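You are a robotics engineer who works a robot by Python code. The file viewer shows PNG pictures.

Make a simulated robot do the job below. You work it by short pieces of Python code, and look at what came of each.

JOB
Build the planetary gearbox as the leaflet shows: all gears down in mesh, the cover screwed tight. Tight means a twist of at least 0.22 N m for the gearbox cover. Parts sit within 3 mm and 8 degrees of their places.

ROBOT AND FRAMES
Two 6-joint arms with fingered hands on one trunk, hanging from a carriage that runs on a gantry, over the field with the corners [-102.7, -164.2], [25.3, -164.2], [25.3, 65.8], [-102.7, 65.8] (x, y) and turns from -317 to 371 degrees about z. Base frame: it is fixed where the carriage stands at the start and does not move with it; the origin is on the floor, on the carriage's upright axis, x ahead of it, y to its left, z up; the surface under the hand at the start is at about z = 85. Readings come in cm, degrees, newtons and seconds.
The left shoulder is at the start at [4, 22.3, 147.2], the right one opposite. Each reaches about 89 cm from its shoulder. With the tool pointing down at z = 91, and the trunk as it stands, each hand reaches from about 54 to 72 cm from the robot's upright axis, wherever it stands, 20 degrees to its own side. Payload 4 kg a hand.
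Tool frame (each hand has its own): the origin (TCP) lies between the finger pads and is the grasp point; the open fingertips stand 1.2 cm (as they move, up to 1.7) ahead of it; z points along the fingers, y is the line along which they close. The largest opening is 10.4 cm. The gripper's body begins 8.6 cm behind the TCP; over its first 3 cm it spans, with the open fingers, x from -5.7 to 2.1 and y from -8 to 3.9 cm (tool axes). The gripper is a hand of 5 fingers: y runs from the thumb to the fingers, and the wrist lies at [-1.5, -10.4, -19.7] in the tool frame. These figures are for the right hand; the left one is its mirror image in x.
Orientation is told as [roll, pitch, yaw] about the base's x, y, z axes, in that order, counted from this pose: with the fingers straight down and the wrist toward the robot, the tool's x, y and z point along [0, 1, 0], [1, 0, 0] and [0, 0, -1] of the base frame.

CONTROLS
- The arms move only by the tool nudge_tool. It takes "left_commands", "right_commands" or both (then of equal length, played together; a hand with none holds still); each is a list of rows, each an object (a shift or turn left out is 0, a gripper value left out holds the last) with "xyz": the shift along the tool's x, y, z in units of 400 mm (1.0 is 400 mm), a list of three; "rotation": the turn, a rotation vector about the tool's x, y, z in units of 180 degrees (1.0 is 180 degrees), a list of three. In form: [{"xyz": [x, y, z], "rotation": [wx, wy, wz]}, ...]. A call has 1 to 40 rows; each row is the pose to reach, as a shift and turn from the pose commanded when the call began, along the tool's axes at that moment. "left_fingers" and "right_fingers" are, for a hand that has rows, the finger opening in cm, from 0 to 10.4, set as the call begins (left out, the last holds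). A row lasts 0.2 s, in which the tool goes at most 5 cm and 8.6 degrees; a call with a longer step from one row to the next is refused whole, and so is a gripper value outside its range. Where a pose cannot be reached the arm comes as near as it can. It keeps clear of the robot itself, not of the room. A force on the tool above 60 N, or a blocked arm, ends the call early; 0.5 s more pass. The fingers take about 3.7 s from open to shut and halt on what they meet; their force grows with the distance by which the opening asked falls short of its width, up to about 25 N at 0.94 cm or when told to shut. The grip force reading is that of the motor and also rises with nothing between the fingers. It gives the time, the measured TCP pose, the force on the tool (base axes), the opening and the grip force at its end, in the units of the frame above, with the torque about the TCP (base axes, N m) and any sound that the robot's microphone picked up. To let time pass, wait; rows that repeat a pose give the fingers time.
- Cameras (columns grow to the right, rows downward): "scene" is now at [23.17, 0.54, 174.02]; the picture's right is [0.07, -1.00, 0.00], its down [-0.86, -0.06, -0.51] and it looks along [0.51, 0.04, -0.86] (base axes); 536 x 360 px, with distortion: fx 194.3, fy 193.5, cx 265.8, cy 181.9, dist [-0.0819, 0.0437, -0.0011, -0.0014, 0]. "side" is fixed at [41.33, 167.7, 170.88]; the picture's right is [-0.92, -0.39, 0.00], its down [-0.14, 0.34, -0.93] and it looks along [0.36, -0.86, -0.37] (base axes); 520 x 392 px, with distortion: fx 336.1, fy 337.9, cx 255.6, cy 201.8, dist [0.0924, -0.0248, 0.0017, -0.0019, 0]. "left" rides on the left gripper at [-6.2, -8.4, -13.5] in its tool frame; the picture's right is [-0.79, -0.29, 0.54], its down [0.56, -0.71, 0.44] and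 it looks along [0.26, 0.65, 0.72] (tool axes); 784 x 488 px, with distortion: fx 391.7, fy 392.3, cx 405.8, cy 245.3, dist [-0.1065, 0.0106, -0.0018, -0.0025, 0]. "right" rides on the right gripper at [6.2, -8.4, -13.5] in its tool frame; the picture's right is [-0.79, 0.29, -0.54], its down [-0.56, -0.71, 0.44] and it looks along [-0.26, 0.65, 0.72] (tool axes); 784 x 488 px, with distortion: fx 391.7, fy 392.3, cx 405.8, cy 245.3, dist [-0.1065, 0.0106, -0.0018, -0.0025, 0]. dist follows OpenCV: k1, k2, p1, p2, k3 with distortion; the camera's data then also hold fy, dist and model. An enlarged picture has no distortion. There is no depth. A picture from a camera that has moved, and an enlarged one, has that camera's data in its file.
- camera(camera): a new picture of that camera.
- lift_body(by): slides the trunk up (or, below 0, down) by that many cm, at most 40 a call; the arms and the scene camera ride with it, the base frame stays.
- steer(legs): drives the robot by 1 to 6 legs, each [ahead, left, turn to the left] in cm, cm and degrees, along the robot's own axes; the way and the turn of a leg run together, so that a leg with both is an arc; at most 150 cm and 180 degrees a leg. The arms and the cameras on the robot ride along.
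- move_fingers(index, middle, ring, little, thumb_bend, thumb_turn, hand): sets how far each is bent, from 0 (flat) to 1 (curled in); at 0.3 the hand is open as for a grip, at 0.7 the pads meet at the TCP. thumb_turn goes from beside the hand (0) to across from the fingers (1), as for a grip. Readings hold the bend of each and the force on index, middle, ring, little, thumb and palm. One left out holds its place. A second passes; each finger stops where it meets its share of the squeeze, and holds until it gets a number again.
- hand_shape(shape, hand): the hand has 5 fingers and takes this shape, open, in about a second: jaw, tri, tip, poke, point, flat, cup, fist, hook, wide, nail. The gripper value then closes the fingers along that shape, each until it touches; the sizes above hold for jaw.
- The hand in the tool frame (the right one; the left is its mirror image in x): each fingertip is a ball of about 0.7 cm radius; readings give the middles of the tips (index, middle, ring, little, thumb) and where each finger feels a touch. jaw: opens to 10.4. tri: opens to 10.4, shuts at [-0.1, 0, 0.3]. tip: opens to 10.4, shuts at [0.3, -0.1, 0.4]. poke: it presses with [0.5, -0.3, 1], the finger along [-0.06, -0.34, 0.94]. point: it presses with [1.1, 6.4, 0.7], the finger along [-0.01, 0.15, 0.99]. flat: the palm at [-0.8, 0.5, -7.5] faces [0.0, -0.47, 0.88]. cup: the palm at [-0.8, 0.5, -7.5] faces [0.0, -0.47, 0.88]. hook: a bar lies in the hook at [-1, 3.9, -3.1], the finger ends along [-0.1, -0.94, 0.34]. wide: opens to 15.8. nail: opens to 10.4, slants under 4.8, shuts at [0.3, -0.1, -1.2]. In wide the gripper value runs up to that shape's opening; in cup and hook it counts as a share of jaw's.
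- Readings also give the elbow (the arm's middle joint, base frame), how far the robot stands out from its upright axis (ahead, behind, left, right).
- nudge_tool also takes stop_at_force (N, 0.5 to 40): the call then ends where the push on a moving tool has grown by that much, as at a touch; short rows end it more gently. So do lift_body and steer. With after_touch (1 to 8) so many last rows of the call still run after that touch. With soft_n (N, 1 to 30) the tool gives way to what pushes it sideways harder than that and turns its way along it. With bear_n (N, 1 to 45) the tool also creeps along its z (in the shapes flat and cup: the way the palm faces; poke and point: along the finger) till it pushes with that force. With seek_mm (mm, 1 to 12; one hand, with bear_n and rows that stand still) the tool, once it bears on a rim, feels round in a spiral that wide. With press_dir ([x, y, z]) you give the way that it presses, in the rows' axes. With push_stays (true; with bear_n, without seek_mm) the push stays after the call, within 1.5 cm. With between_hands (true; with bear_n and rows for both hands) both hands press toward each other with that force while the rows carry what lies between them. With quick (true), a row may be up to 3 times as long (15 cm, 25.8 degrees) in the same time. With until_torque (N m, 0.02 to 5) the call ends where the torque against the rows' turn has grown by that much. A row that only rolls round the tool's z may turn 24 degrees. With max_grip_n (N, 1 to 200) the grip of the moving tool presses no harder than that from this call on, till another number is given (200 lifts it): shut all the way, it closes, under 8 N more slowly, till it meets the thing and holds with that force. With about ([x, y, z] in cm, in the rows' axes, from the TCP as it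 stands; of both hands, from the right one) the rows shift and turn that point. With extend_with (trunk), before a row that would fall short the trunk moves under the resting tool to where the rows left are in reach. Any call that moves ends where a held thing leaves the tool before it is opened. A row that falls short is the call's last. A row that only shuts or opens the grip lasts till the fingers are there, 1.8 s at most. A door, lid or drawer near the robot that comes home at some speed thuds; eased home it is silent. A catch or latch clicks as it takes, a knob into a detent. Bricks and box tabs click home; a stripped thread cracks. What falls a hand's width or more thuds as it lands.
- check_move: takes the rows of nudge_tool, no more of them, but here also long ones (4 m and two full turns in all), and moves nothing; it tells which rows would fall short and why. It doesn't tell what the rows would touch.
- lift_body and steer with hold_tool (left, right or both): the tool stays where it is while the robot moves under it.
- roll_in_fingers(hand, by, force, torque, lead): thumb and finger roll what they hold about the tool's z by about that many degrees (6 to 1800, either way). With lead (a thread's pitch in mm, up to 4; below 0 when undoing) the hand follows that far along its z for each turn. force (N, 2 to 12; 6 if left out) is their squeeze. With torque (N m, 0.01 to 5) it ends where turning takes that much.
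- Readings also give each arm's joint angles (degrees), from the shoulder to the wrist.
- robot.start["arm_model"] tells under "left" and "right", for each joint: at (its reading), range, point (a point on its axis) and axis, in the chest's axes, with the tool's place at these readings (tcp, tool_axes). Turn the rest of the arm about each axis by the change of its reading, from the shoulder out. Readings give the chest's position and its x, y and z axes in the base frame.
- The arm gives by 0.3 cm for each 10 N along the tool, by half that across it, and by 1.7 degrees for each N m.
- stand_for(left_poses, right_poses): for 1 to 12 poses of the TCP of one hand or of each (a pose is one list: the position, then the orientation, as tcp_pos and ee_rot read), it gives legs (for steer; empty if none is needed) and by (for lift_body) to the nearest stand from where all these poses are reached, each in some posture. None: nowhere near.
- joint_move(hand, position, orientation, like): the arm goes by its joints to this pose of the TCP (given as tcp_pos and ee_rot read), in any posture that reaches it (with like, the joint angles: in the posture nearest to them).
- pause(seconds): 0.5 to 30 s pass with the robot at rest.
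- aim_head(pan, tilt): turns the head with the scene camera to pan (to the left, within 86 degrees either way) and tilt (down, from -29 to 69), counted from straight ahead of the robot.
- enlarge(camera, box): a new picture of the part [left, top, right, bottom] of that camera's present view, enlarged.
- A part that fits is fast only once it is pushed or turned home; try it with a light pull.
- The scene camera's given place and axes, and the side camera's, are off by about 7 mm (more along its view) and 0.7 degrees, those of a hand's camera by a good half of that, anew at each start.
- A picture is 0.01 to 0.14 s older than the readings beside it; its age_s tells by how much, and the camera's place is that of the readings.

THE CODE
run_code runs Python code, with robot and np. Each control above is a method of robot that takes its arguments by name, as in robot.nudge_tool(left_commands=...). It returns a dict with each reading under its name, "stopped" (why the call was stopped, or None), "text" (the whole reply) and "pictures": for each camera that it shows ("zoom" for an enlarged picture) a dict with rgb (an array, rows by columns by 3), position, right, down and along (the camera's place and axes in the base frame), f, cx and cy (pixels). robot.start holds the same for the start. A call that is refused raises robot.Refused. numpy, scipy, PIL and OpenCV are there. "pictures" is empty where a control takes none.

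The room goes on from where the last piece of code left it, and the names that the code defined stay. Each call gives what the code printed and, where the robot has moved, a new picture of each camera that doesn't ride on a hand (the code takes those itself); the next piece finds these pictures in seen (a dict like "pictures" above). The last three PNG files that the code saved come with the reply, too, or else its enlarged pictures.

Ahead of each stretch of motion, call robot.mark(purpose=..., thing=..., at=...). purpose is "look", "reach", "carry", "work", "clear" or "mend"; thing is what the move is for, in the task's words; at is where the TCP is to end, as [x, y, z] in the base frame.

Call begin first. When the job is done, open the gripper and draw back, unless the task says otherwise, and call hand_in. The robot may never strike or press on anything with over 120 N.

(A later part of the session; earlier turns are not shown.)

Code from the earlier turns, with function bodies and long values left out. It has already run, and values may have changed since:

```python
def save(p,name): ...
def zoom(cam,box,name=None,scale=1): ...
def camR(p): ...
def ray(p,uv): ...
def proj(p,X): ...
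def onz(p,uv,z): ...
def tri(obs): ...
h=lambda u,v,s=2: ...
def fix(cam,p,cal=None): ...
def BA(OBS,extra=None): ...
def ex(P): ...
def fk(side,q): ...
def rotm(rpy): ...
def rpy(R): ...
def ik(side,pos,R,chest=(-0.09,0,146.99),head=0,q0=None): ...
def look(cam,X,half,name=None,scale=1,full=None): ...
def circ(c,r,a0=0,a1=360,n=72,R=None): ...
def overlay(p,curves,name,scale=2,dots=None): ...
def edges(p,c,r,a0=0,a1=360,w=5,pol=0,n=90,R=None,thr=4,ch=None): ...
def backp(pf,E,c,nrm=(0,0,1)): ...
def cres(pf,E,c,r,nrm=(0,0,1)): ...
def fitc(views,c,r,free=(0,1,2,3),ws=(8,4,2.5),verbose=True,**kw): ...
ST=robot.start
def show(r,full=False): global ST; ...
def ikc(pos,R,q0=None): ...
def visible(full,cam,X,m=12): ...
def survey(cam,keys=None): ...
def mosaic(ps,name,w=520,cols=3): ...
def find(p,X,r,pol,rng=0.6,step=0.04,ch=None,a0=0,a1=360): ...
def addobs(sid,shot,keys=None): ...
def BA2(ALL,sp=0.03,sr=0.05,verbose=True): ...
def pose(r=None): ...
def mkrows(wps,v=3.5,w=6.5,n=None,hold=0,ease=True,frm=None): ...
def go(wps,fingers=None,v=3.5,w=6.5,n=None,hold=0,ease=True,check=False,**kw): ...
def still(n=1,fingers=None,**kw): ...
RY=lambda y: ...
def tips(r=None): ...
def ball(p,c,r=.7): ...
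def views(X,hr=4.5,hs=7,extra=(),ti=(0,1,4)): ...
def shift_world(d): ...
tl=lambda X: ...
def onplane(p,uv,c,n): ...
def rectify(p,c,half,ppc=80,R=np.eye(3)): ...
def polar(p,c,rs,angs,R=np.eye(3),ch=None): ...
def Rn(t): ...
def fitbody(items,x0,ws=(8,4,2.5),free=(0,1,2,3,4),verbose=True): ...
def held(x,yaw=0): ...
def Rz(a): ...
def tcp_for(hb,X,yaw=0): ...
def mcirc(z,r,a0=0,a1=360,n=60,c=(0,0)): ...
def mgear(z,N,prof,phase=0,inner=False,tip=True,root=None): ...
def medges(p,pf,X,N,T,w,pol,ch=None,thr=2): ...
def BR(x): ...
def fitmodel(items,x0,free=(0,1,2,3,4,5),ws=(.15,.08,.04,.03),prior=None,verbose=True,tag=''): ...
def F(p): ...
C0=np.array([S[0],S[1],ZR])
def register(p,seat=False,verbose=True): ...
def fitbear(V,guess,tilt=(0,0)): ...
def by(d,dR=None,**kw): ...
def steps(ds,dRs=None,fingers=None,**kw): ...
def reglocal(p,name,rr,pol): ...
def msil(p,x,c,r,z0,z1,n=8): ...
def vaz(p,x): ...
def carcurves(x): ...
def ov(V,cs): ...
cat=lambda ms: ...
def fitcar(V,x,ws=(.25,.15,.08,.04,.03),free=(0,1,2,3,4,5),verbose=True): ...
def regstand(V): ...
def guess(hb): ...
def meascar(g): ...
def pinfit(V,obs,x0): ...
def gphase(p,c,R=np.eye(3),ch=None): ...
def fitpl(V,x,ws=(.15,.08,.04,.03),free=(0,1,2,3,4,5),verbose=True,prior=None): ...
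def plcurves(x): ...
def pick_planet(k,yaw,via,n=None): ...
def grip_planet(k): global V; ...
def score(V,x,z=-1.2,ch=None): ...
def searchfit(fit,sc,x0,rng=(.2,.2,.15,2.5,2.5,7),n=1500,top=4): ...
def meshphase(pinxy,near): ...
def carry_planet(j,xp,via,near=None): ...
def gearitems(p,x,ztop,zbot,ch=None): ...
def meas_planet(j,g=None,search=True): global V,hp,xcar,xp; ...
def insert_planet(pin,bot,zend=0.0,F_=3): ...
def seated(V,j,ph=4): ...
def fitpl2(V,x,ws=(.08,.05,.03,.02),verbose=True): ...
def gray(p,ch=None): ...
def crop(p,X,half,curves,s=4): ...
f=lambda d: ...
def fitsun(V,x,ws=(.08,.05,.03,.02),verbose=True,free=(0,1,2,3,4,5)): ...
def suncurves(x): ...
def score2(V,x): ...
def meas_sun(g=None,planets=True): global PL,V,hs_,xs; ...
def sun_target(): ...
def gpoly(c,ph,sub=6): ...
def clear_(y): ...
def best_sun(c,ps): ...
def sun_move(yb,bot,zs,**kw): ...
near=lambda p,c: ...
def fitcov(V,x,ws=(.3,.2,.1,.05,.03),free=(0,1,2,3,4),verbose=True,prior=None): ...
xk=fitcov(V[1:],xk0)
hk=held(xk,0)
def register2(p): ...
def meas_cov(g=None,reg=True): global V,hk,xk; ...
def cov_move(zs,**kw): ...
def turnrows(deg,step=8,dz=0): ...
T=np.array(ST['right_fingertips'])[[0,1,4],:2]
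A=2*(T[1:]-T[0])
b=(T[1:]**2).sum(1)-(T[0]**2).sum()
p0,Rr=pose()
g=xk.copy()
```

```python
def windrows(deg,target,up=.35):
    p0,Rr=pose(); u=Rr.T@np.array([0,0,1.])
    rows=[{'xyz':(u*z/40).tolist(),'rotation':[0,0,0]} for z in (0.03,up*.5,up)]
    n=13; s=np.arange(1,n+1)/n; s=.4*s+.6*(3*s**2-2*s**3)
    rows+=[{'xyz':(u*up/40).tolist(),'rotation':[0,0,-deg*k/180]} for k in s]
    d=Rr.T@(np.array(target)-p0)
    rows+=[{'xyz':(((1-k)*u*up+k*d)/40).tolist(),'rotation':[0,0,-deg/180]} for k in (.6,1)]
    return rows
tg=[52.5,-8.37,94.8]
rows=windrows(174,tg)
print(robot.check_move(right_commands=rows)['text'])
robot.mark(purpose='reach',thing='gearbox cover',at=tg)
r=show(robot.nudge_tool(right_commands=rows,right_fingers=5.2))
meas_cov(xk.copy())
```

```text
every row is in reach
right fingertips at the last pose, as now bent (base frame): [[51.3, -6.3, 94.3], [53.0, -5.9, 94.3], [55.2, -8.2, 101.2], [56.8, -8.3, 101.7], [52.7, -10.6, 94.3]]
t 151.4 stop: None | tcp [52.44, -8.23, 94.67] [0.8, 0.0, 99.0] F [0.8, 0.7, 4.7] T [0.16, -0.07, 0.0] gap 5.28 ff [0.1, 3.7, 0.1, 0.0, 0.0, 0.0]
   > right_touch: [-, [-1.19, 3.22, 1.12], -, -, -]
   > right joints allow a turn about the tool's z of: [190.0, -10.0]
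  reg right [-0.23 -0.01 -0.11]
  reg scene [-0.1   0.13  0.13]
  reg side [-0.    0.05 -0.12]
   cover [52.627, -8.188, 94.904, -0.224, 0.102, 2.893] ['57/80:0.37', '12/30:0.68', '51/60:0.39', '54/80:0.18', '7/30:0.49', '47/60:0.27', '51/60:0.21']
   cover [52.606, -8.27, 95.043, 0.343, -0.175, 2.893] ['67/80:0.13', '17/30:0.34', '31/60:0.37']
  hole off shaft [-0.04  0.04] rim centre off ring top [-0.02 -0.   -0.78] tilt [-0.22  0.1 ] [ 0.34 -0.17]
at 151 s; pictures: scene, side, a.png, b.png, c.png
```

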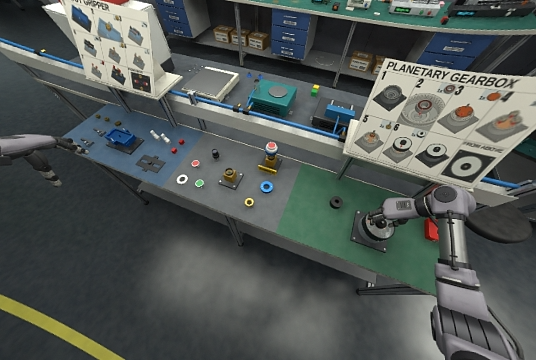

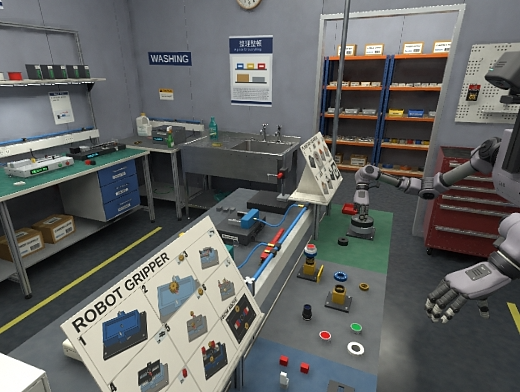

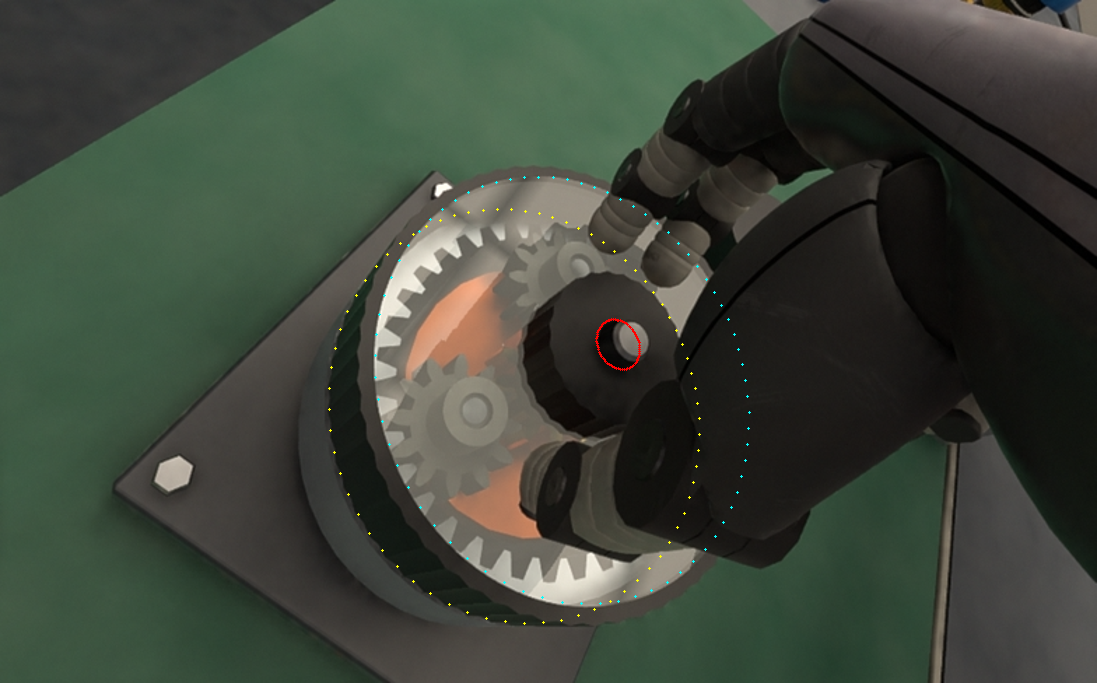

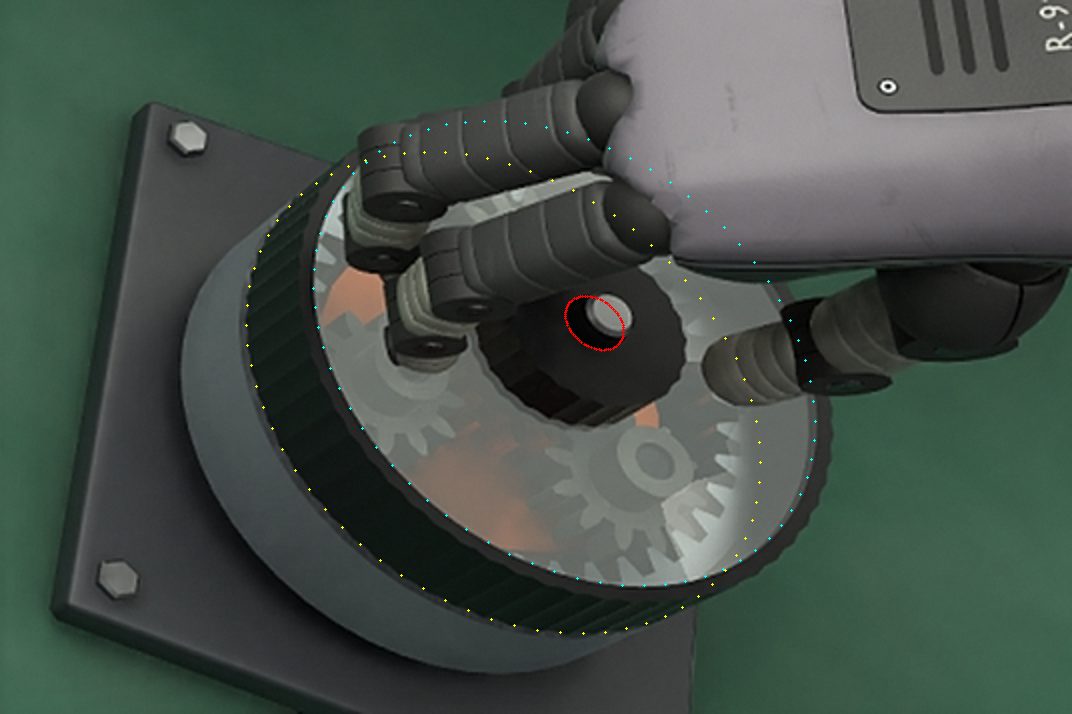

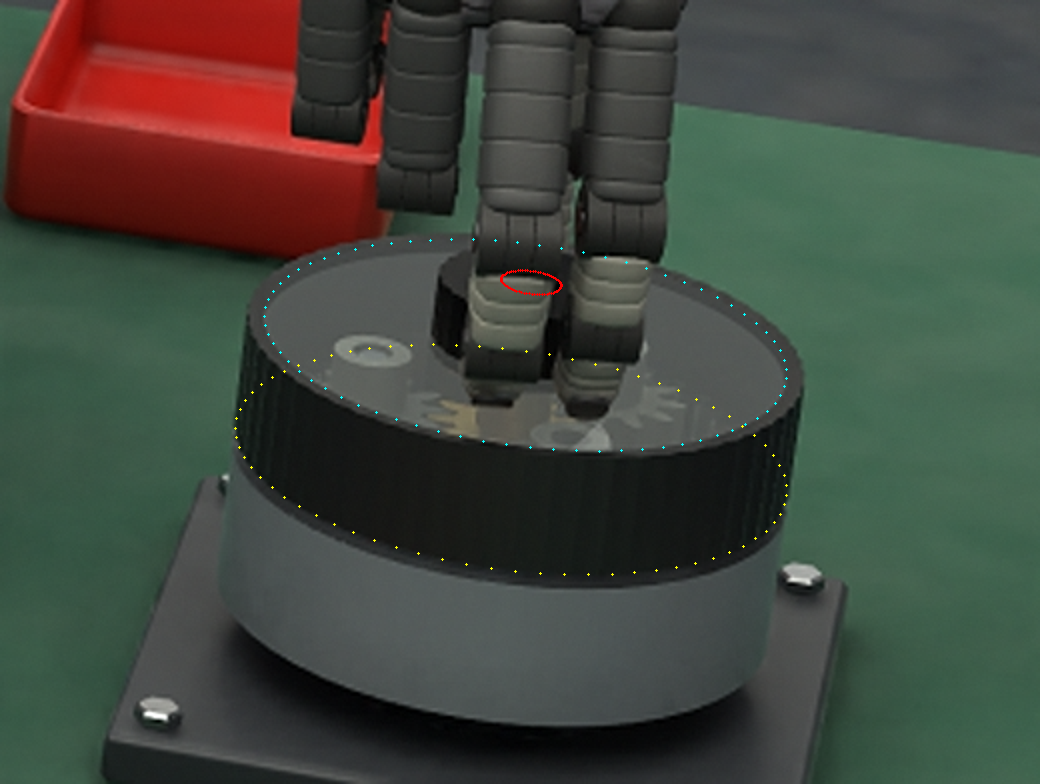

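```python
robot.mark(purpose='reach',thing='gearbox cover',at=[52.5,-8.35,94.87])
r=steps([[.05,-.1,.24]]*7,[[-.8,0,0]]*7,fingers=0,max_grip_n=22)
print(ST['right_fingertips'],ST['right_grasp_force'])
```

```text
t 153.3 stop: None | tcp [52.24, -8.28, 94.86] [1.2, 0.7, 99.2] F [-0.2, 0.9, -0.2] T [0.01, 0.01, 0.05] gap 2.89 ff [10.1, 10.0, 0.1, 0.0, 18.6, 0.0]
   > right_mean force: [-0.24, 0.58, -0.08]
   > right_touch: [[0.54, 1.65, 0.38], [-0.77, 1.89, 0.43], -, -, [0.0, -1.79, 0.19]]
   > right joints allow a turn about the tool's z of: [190.0, -10.0]
[[0.69, 2.04, 0.42], [-1.04, 2.32, 0.25], [-2.61, -0.73, -6.08], [-4.2, -1.02, -6.72], [-0.04, -2.17, 0.31]] 22.5
at 153 s; pictures: scene, side
```

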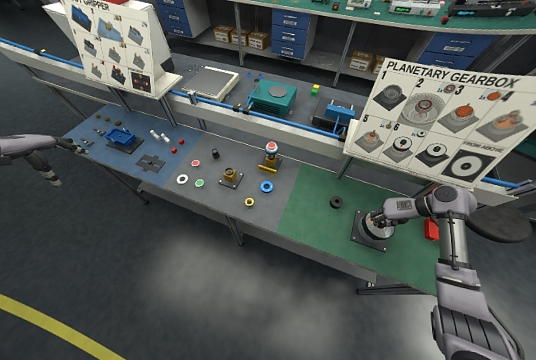

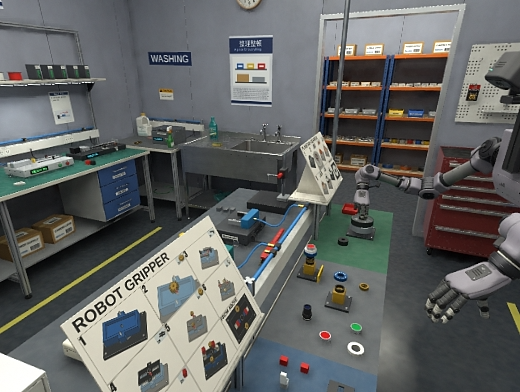

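```python
def turnlist(angs):
    p0,Rr=pose(); ax=Rr.T@np.array([0,0,1.]); ax=ax*.6+np.array([0,0,-.4]); ax/=np.linalg.norm(ax)
    return [{'xyz':[0,0,0],'rotation':(-ax*a/180).tolist()} for a in angs]
angs=list(np.arange(8,81,8))+list(np.arange(85,176,5))
robot.mark(purpose='work',thing='gearbox cover',at=[52.95,-8.06,94.7])
r=show(robot.nudge_tool(right_commands=turnlist(angs),about=[-.36,.08,0],bear_n=3,until_torque=.3))
print(ST['right_fingertips'])
g=xk.copy(); g[2]-=.1
meas_cov(g)
```

```text
t 159.6 stop: None | tcp [52.96, -8.06, 94.79] [-0.1, -0.1, -76.1] F [-1.9, -0.9, 3.4] T [0.08, -0.02, 0.06] gap 2.89 ff [10.7, 11.6, 0.1, 0.0, 20.6, 0.0]
   > right_touch: [[0.48, 1.7, 0.42], [-0.74, 1.92, 0.45], -, -, [-0.02, -1.83, 0.22]]
   > right joints allow a turn about the tool's z of: [20.0, -190.0]
[[0.71, 1.93, 0.31], [-0.97, 2.31, 0.43], [-2.71, -0.51, -6.45], [-4.37, -0.61, -6.97], [-0.04, -2.17, 0.31]]
  reg right [ 0.04 -0.09 -0.02]
  reg scene [-0.05  0.09  0.02]
  reg side [ 0.    0.05 -0.12]
   cover [52.644, -8.212, 94.787, -0.001, -0.005, 2.893] ['38/80:0.22', '16/30:0.61', '21/60:0.38', '58/80:0.14', '5/30:0.37', '47/60:0.16', '48/60:0.15']
   cover [52.665, -8.136, 94.927, -0.234, 0.123, 2.893] ['74/80:0.13', '16/30:0.26', '30/60:0.44']
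  hole off shaft [-0.02  0.02] rim centre off ring top [ 0.   -0.01 -0.9 ] tilt [-0.   -0.01] [-0.23  0.12]
at 160 s; pictures: scene, side, a.png, b.png, c.png
```

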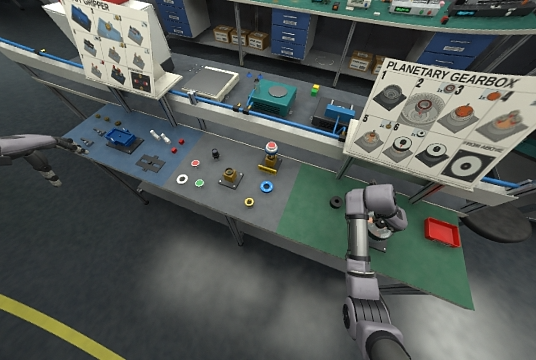

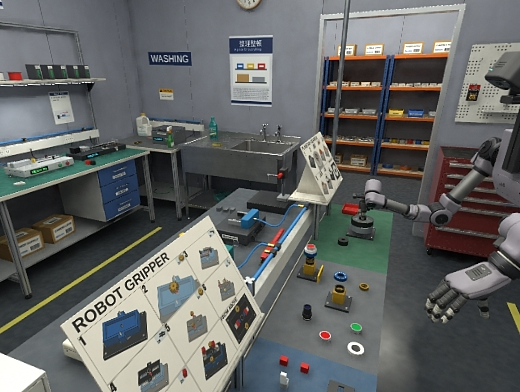

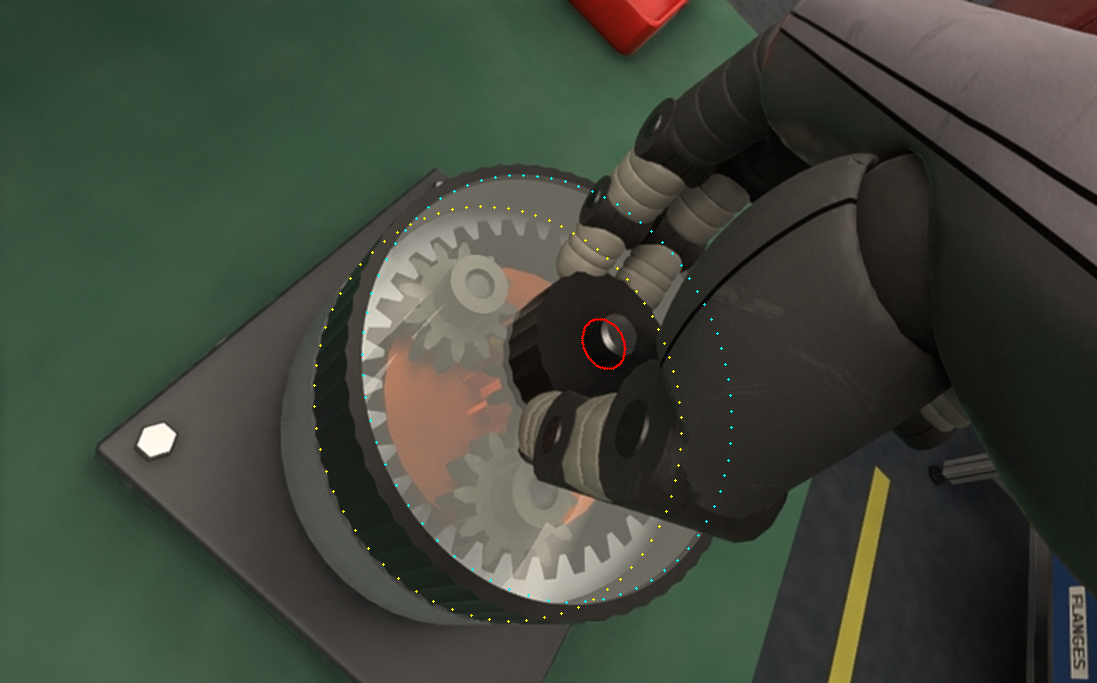

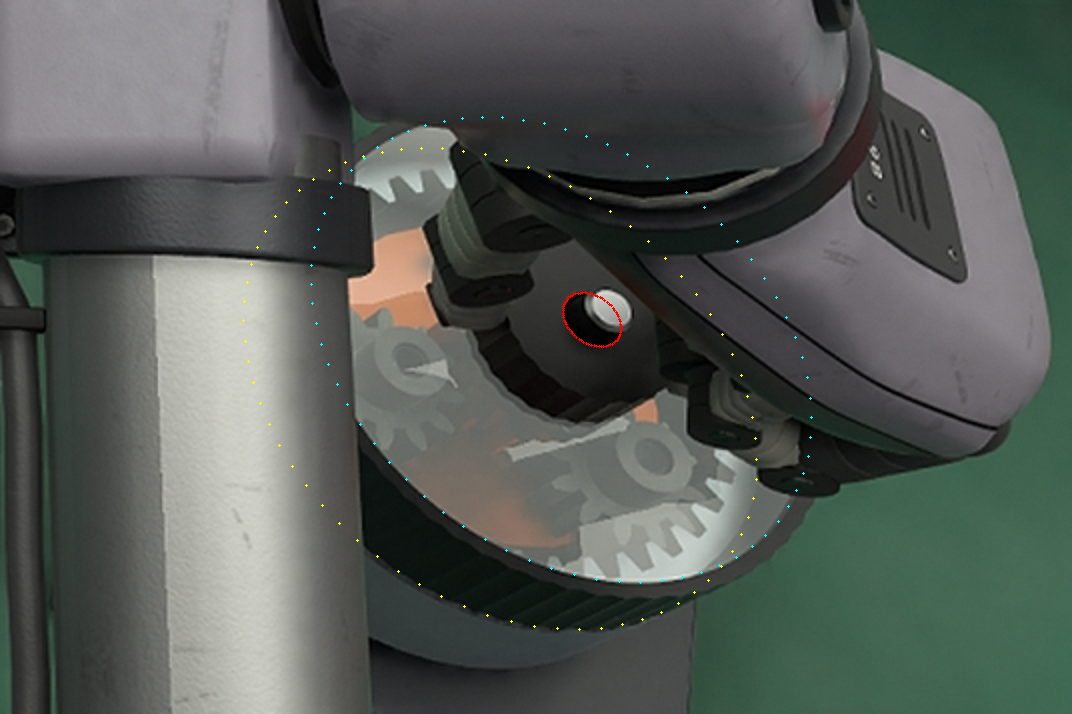

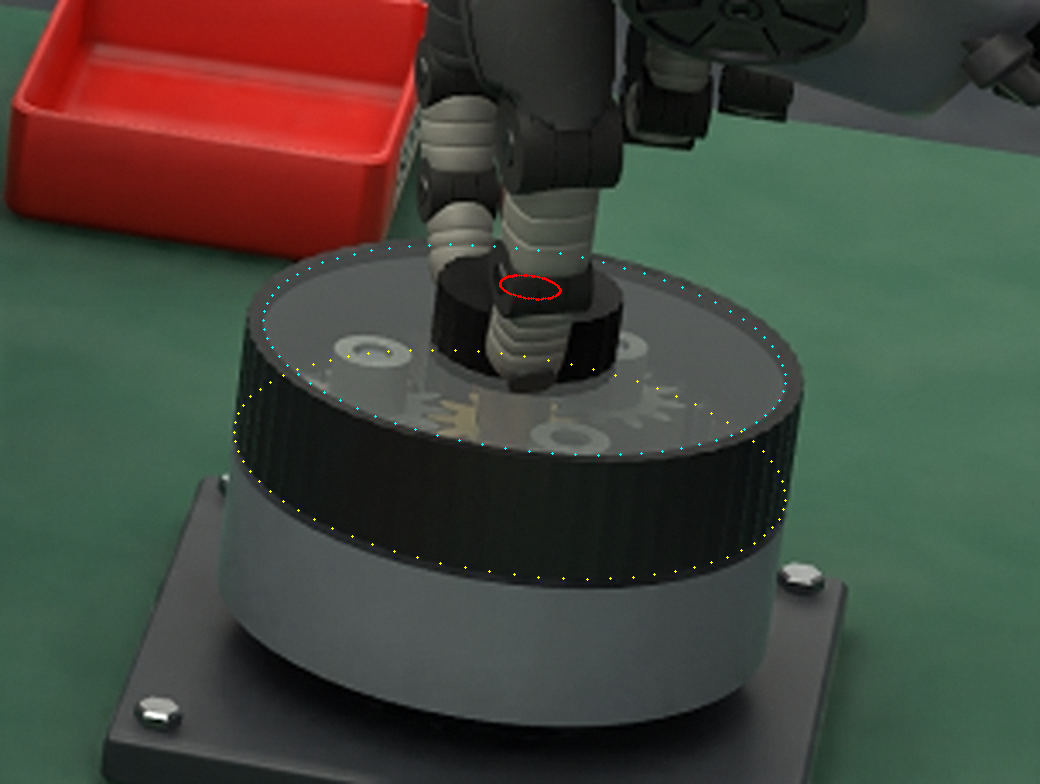

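```python
tg=[52.52,-8.33,94.86]
robot.mark(purpose='reach',thing='gearbox cover',at=tg)
r=show(robot.nudge_tool(right_commands=windrows(172,tg),right_fingers=5.2))
print(ST['right_fingertips'])
p0,Rr=pose(); print(tl(np.r_[C0[:2],p0[2]]))
if r['stopped'] is None and max(r['right_finger forces'])<1 and abs(p0[2]-94.75)<.17 and np.linalg.norm(p0[:2]-[52.45,-8.3])<.25:
    r=still(1,fingers=0,max_grip_n=24); print(ST['right_fingertips'],ST['right_grasp_force'])
    p0,Rr=pose(); print(tl(np.r_[C0[:2],p0[2]]))
meas_cov(xk.copy())
```

```text
t 164.5 stop: None | tcp [52.54, -8.46, 94.72] [-0.4, -0.2, 95.9] F [0.4, 0.7, 0.0] T [0.0, 0.01, 0.04] gap 5.23 ff [0.0, 0.0, 0.0, 0.0, 0.3, 0.0]
   > right joints allow a turn about the tool's z of: [190.0, -20.0]
[[0.97, 3.37, 0.36], [-0.92, 3.31, 0.38], [-2.64, -0.68, -5.63], [-4.19, -0.95, -6.17], [0.07, -3.35, 0.29]]
[-0.13  0.25  0.  ]
t 166.2 stop: None | tcp [52.57, -8.41, 94.73] [-0.4, -0.2, 95.9] F [-0.2, 0.8, -0.4] T [-0.03, -0.01, 0.03] gap 2.7 ff [12.0, 11.5, 0.0, 0.1, 22.4, 0.0]
   > right_mean force: [0.26, 0.33, 0.23]
   > right_touch: [[0.72, 1.72, 0.37], [-0.86, 1.73, 0.48], -, -, [-0.01, -1.8, 0.32]]
   > right joints allow a turn about the tool's z of: [190.0, -20.0]
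[[0.69, 2.17, 0.44], [-1.03, 2.02, 0.43], [-2.64, -0.67, -6.05], [-4.17, -0.94, -6.52], [-0.16, -2.19, 0.31]] 23.6
[-0.09  0.2   0.  ]
  reg right [-0.21  0.06 -0.1 ]
  reg scene [-0.06  0.09  0.05]
  reg side [ 0.    0.05 -0.12]
   cover [52.635, -8.189, 94.807, -0.168, 0.045, 2.893] ['62/80:0.26', '16/30:0.60', '55/60:0.35', '62/80:0.17', '6/30:0.45', '53/60:0.21', '51/60:0.23']
   cover [52.597, -8.27, 94.955, 0.067, -0.028, 2.893] ['69/80:0.11', '17/30:0.33', '31/60:0.36']
  hole off shaft [-0.03  0.04] rim centre off ring top [-0.01 -0.   -0.87] tilt [-0.17  0.05] [ 0.07 -0.03]
at 166 s; pictures: scene, side, a.png, b.png, c.png
```

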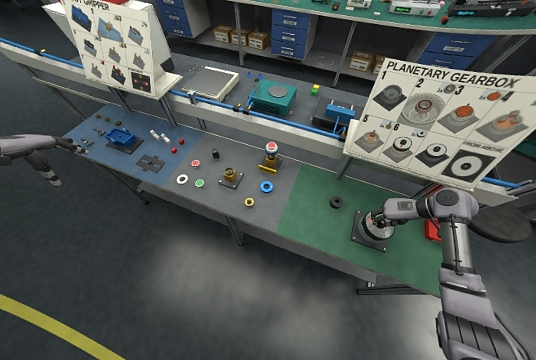

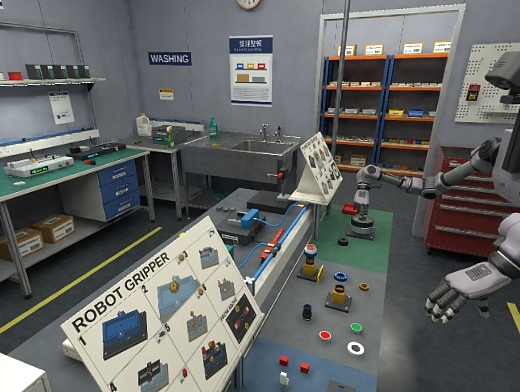

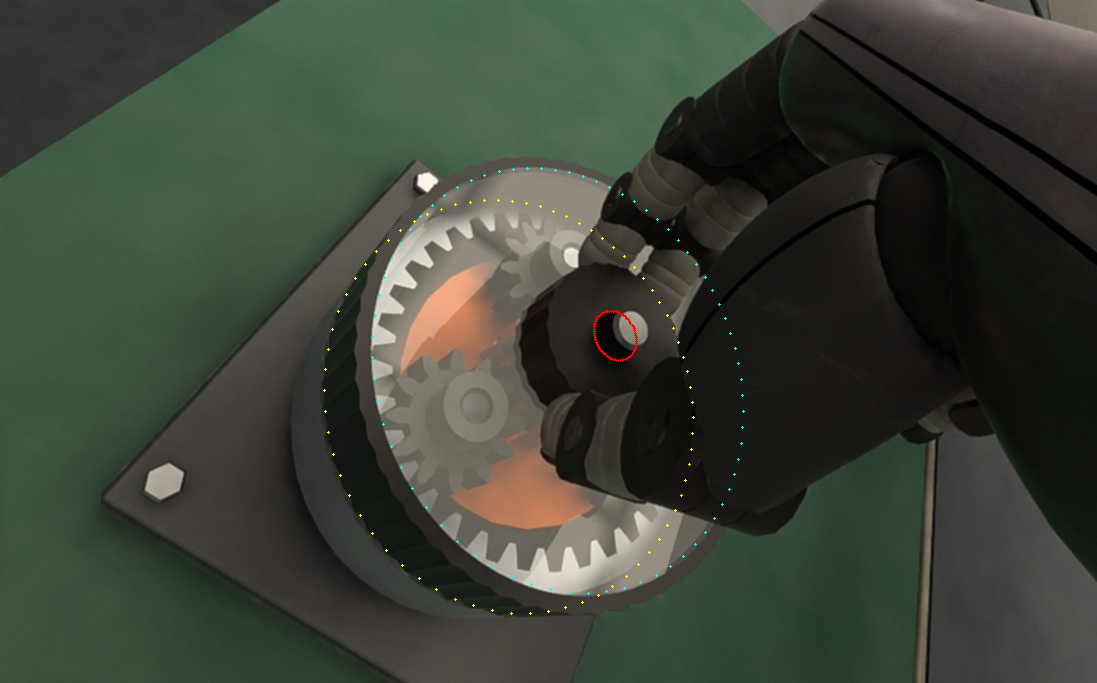

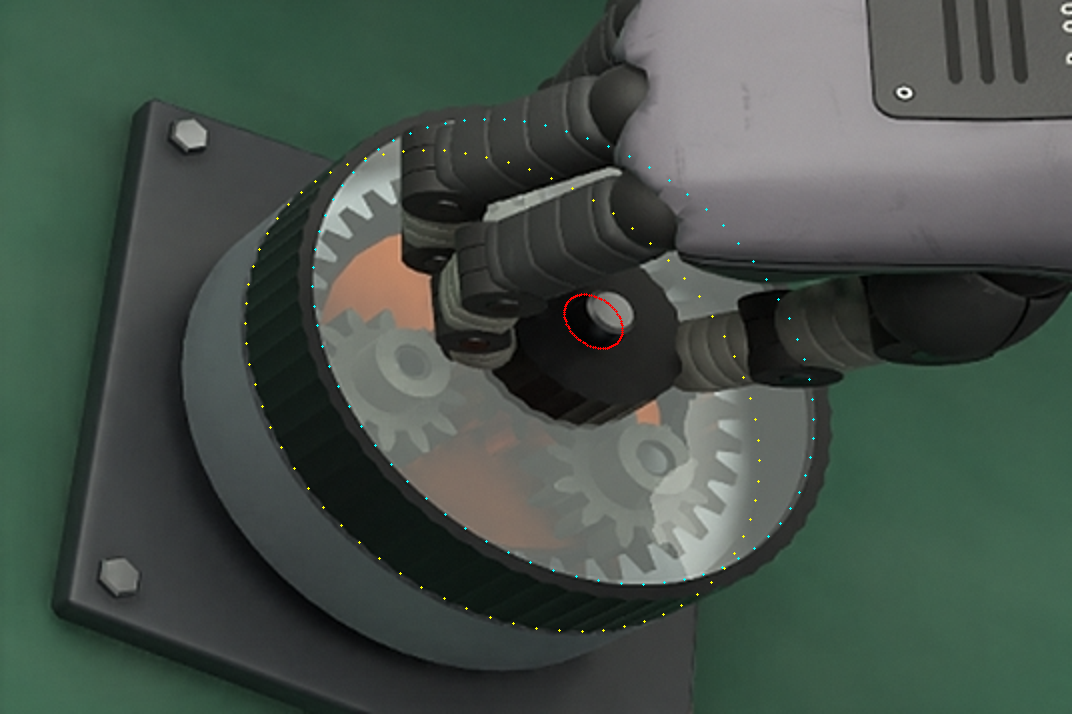

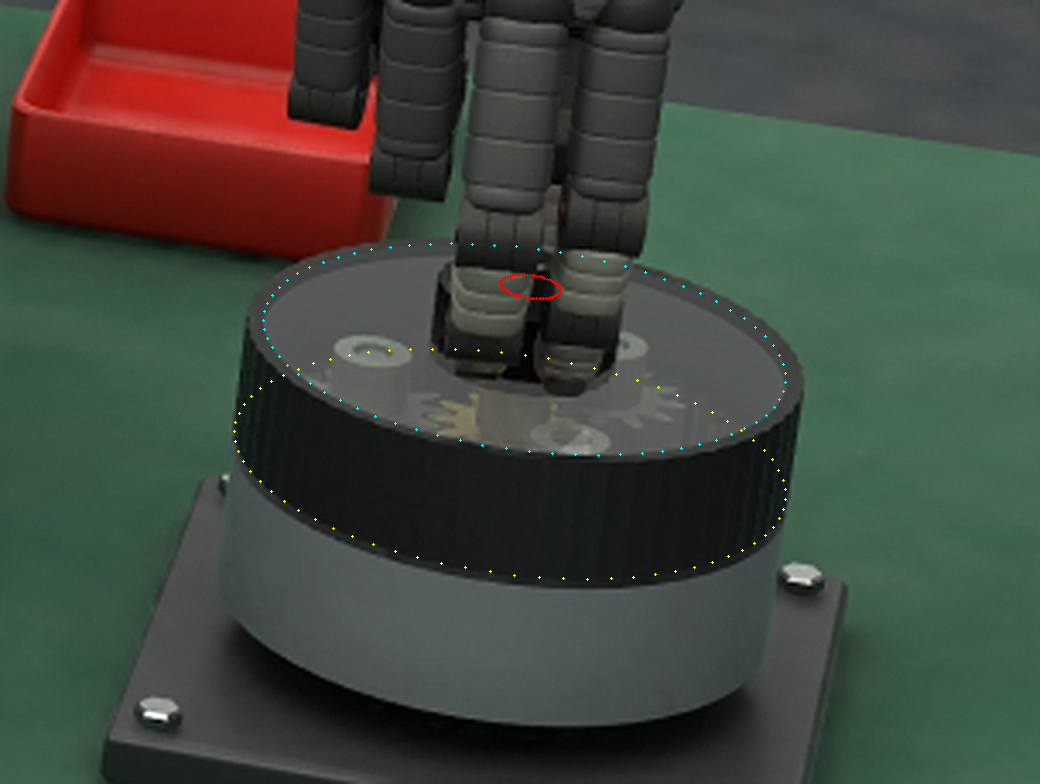

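```python
angs=list(np.linspace(4.3,172,40))
robot.mark(purpose='work',thing='gearbox cover',at=[52.85,-8.1,94.6])
r=show(robot.nudge_tool(right_commands=turnlist(angs),about=[-.17,.12,0],bear_n=3,until_torque=.3))
print(ST['right_fingertips'])
g=xk.copy(); g[2]-=.08
meas_cov(g)
```

```text
t 174.6 stop: None | tcp [52.69, -8.23, 94.64] [-0.2, -0.5, -75.9] F [-6.0, -2.2, 4.4] T [0.04, 0.06, 0.04] gap 2.65 ff [12.8, 11.4, 0.0, 0.0, 26.4, 0.0]
   > right_touch: [[0.67, 1.83, 0.47], [-0.85, 1.72, 0.4], -, -, [0.06, -1.94, 0.18]]
   > right joints allow a turn about the tool's z of: [20.0, -190.0]
[[0.69, 2.17, 0.44], [-1.03, 2.02, 0.43], [-2.58, -0.42, -6.48], [-4.27, -0.68, -7.0], [0.0, -2.32, 0.3]]
  reg right [ 0.16 -0.05 -0.15]
  reg scene [-0.05  0.08  0.03]
  reg side [ 0.    0.05 -0.12]
   cover [52.651, -8.232, 94.659, 0.301, -0.031, 2.893] ['40/80:0.23', '16/30:0.59', '15/60:0.58', '59/80:0.15', '9/30:0.62', '10/60:0.51', '52/60:0.16']
   cover [52.661, -8.132, 94.825, -0.349, 0.188, 2.893] ['73/80:0.14', '16/30:0.28', '31/60:0.46']
  hole off shaft [-0.02  0.01] rim centre off ring top [ 0.01 -0.01 -1.02] tilt [ 0.3  -0.03] [-0.35  0.19]
at 175 s; pictures: scene, side, a.png, b.png, c.png
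```

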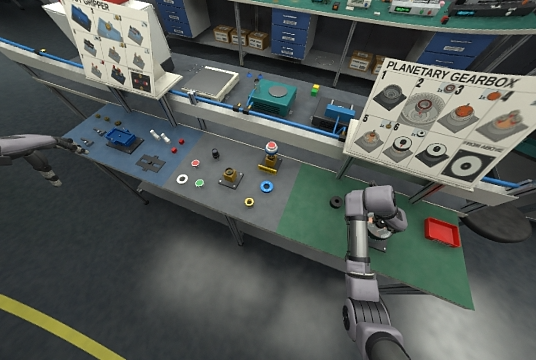

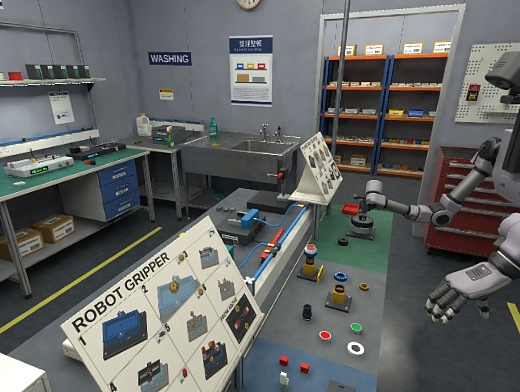

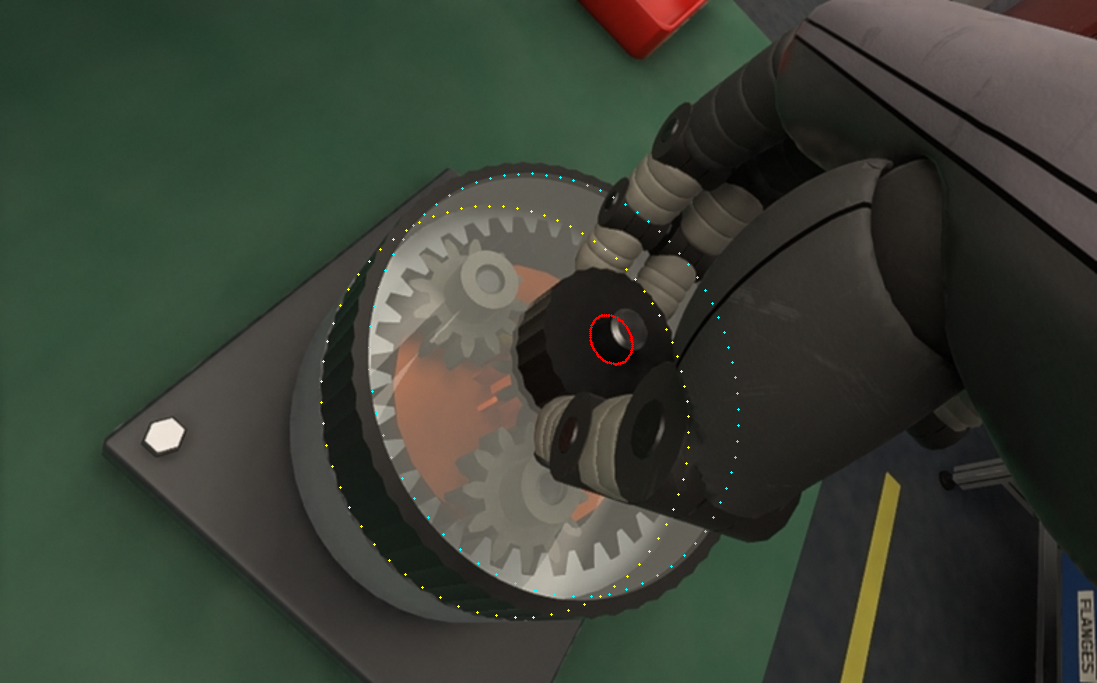

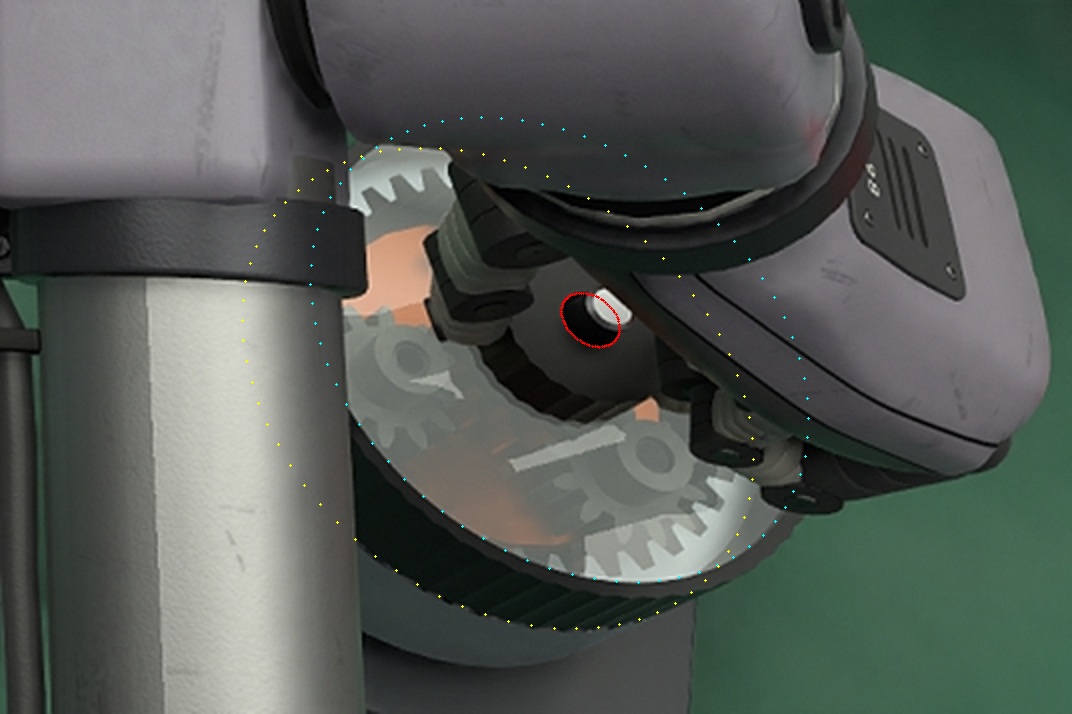

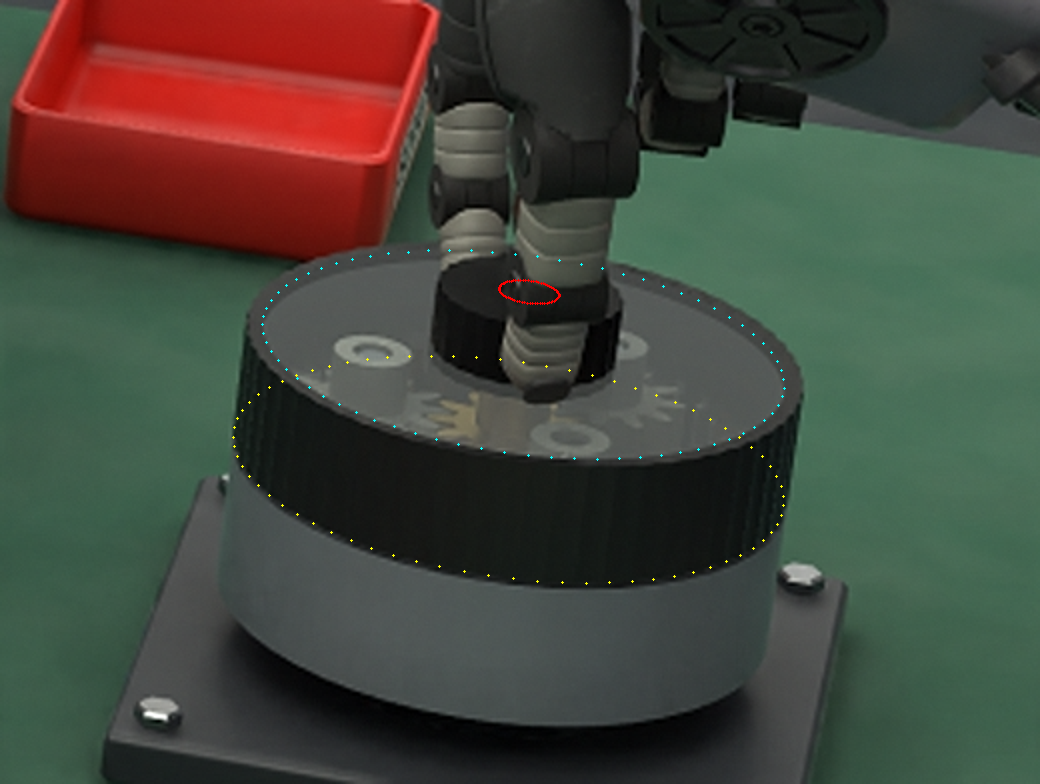

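```python
tg=[52.33,-8.28,94.76]
robot.mark(purpose='reach',thing='gearbox cover',at=tg)
r=show(robot.nudge_tool(right_commands=windrows(150,tg),right_fingers=5.2))
p0,Rr=pose(); print(tl(np.r_[C0[:2],p0[2]]))
if r['stopped'] is None and max(r['right_finger forces'])<1 and abs(p0[2]-94.62)<.17 and np.linalg.norm(p0[:2]-[52.4,-8.25])<.25:
    r=still(1,fingers=0,max_grip_n=24); print(ST['right_fingertips'],ST['right_grasp_force'])
    p0,Rr=pose(); print(tl(np.r_[C0[:2],p0[2]]))
meas_cov(xk.copy())
```

```text
t 180.5 stop: None | tcp [52.55, -8.12, 94.53] [-0.1, 0.3, 73.9] F [-0.4, 0.2, -0.1] T [0.0, -0.01, -0.03] gap 5.2 ff [0.1, 0.0, 0.0, 0.0, 0.1, 0.1]
   > right joints allow a turn about the tool's z of: [170.0, -40.0]
[-0.11 -0.05  0.  ]
t 182.2 stop: None | tcp [52.53, -8.16, 94.51] [-0.1, 0.3, 73.9] F [0.3, -0.4, -0.5] T [0.02, 0.04, 0.03] gap 2.81 ff [12.3, 11.9, 0.0, 0.1, 23.6, 0.0]
   > right_mean force: [0.06, 0.15, 0.35]
   > right_touch: [[0.54, 1.7, 0.34], [-0.79, 1.7, 0.29], -, -, [0.01, -1.86, 0.3]]
   > right joints allow a turn about the tool's z of: [170.0, -40.0]
[[0.69, 2.04, 0.39], [-0.99, 2.03, 0.29], [-2.59, -0.69, -5.98], [-4.29, -0.89, -6.6], [-0.14, -2.52, 0.3]] 23.6
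[-0.12 -0.01  0.  ]
  reg right [-0.13  0.09 -0.16]
  reg scene [-0.05  0.09  0.03]
  reg side [ 0.    0.06 -0.12]
   cover [52.635, -8.199, 94.704, -0.14, 0.099, 2.893] ['63/80:0.20', '15/30:0.51', '53/60:0.32', '65/80:0.14', '5/30:0.75', '9/60:0.25', '51/60:0.23']
   cover [52.591, -8.242, 94.821, 0.15, -0.163, 2.893] ['68/80:0.11', '17/30:0.32', '29/60:0.57']
  hole off shaft [-0.04  0.03] rim centre off ring top [-0.01 -0.01 -0.98] tilt [-0.14  0.1 ] [ 0.15 -0.16]
at 182 s; pictures: scene, side, a.png, b.png, c.png
```

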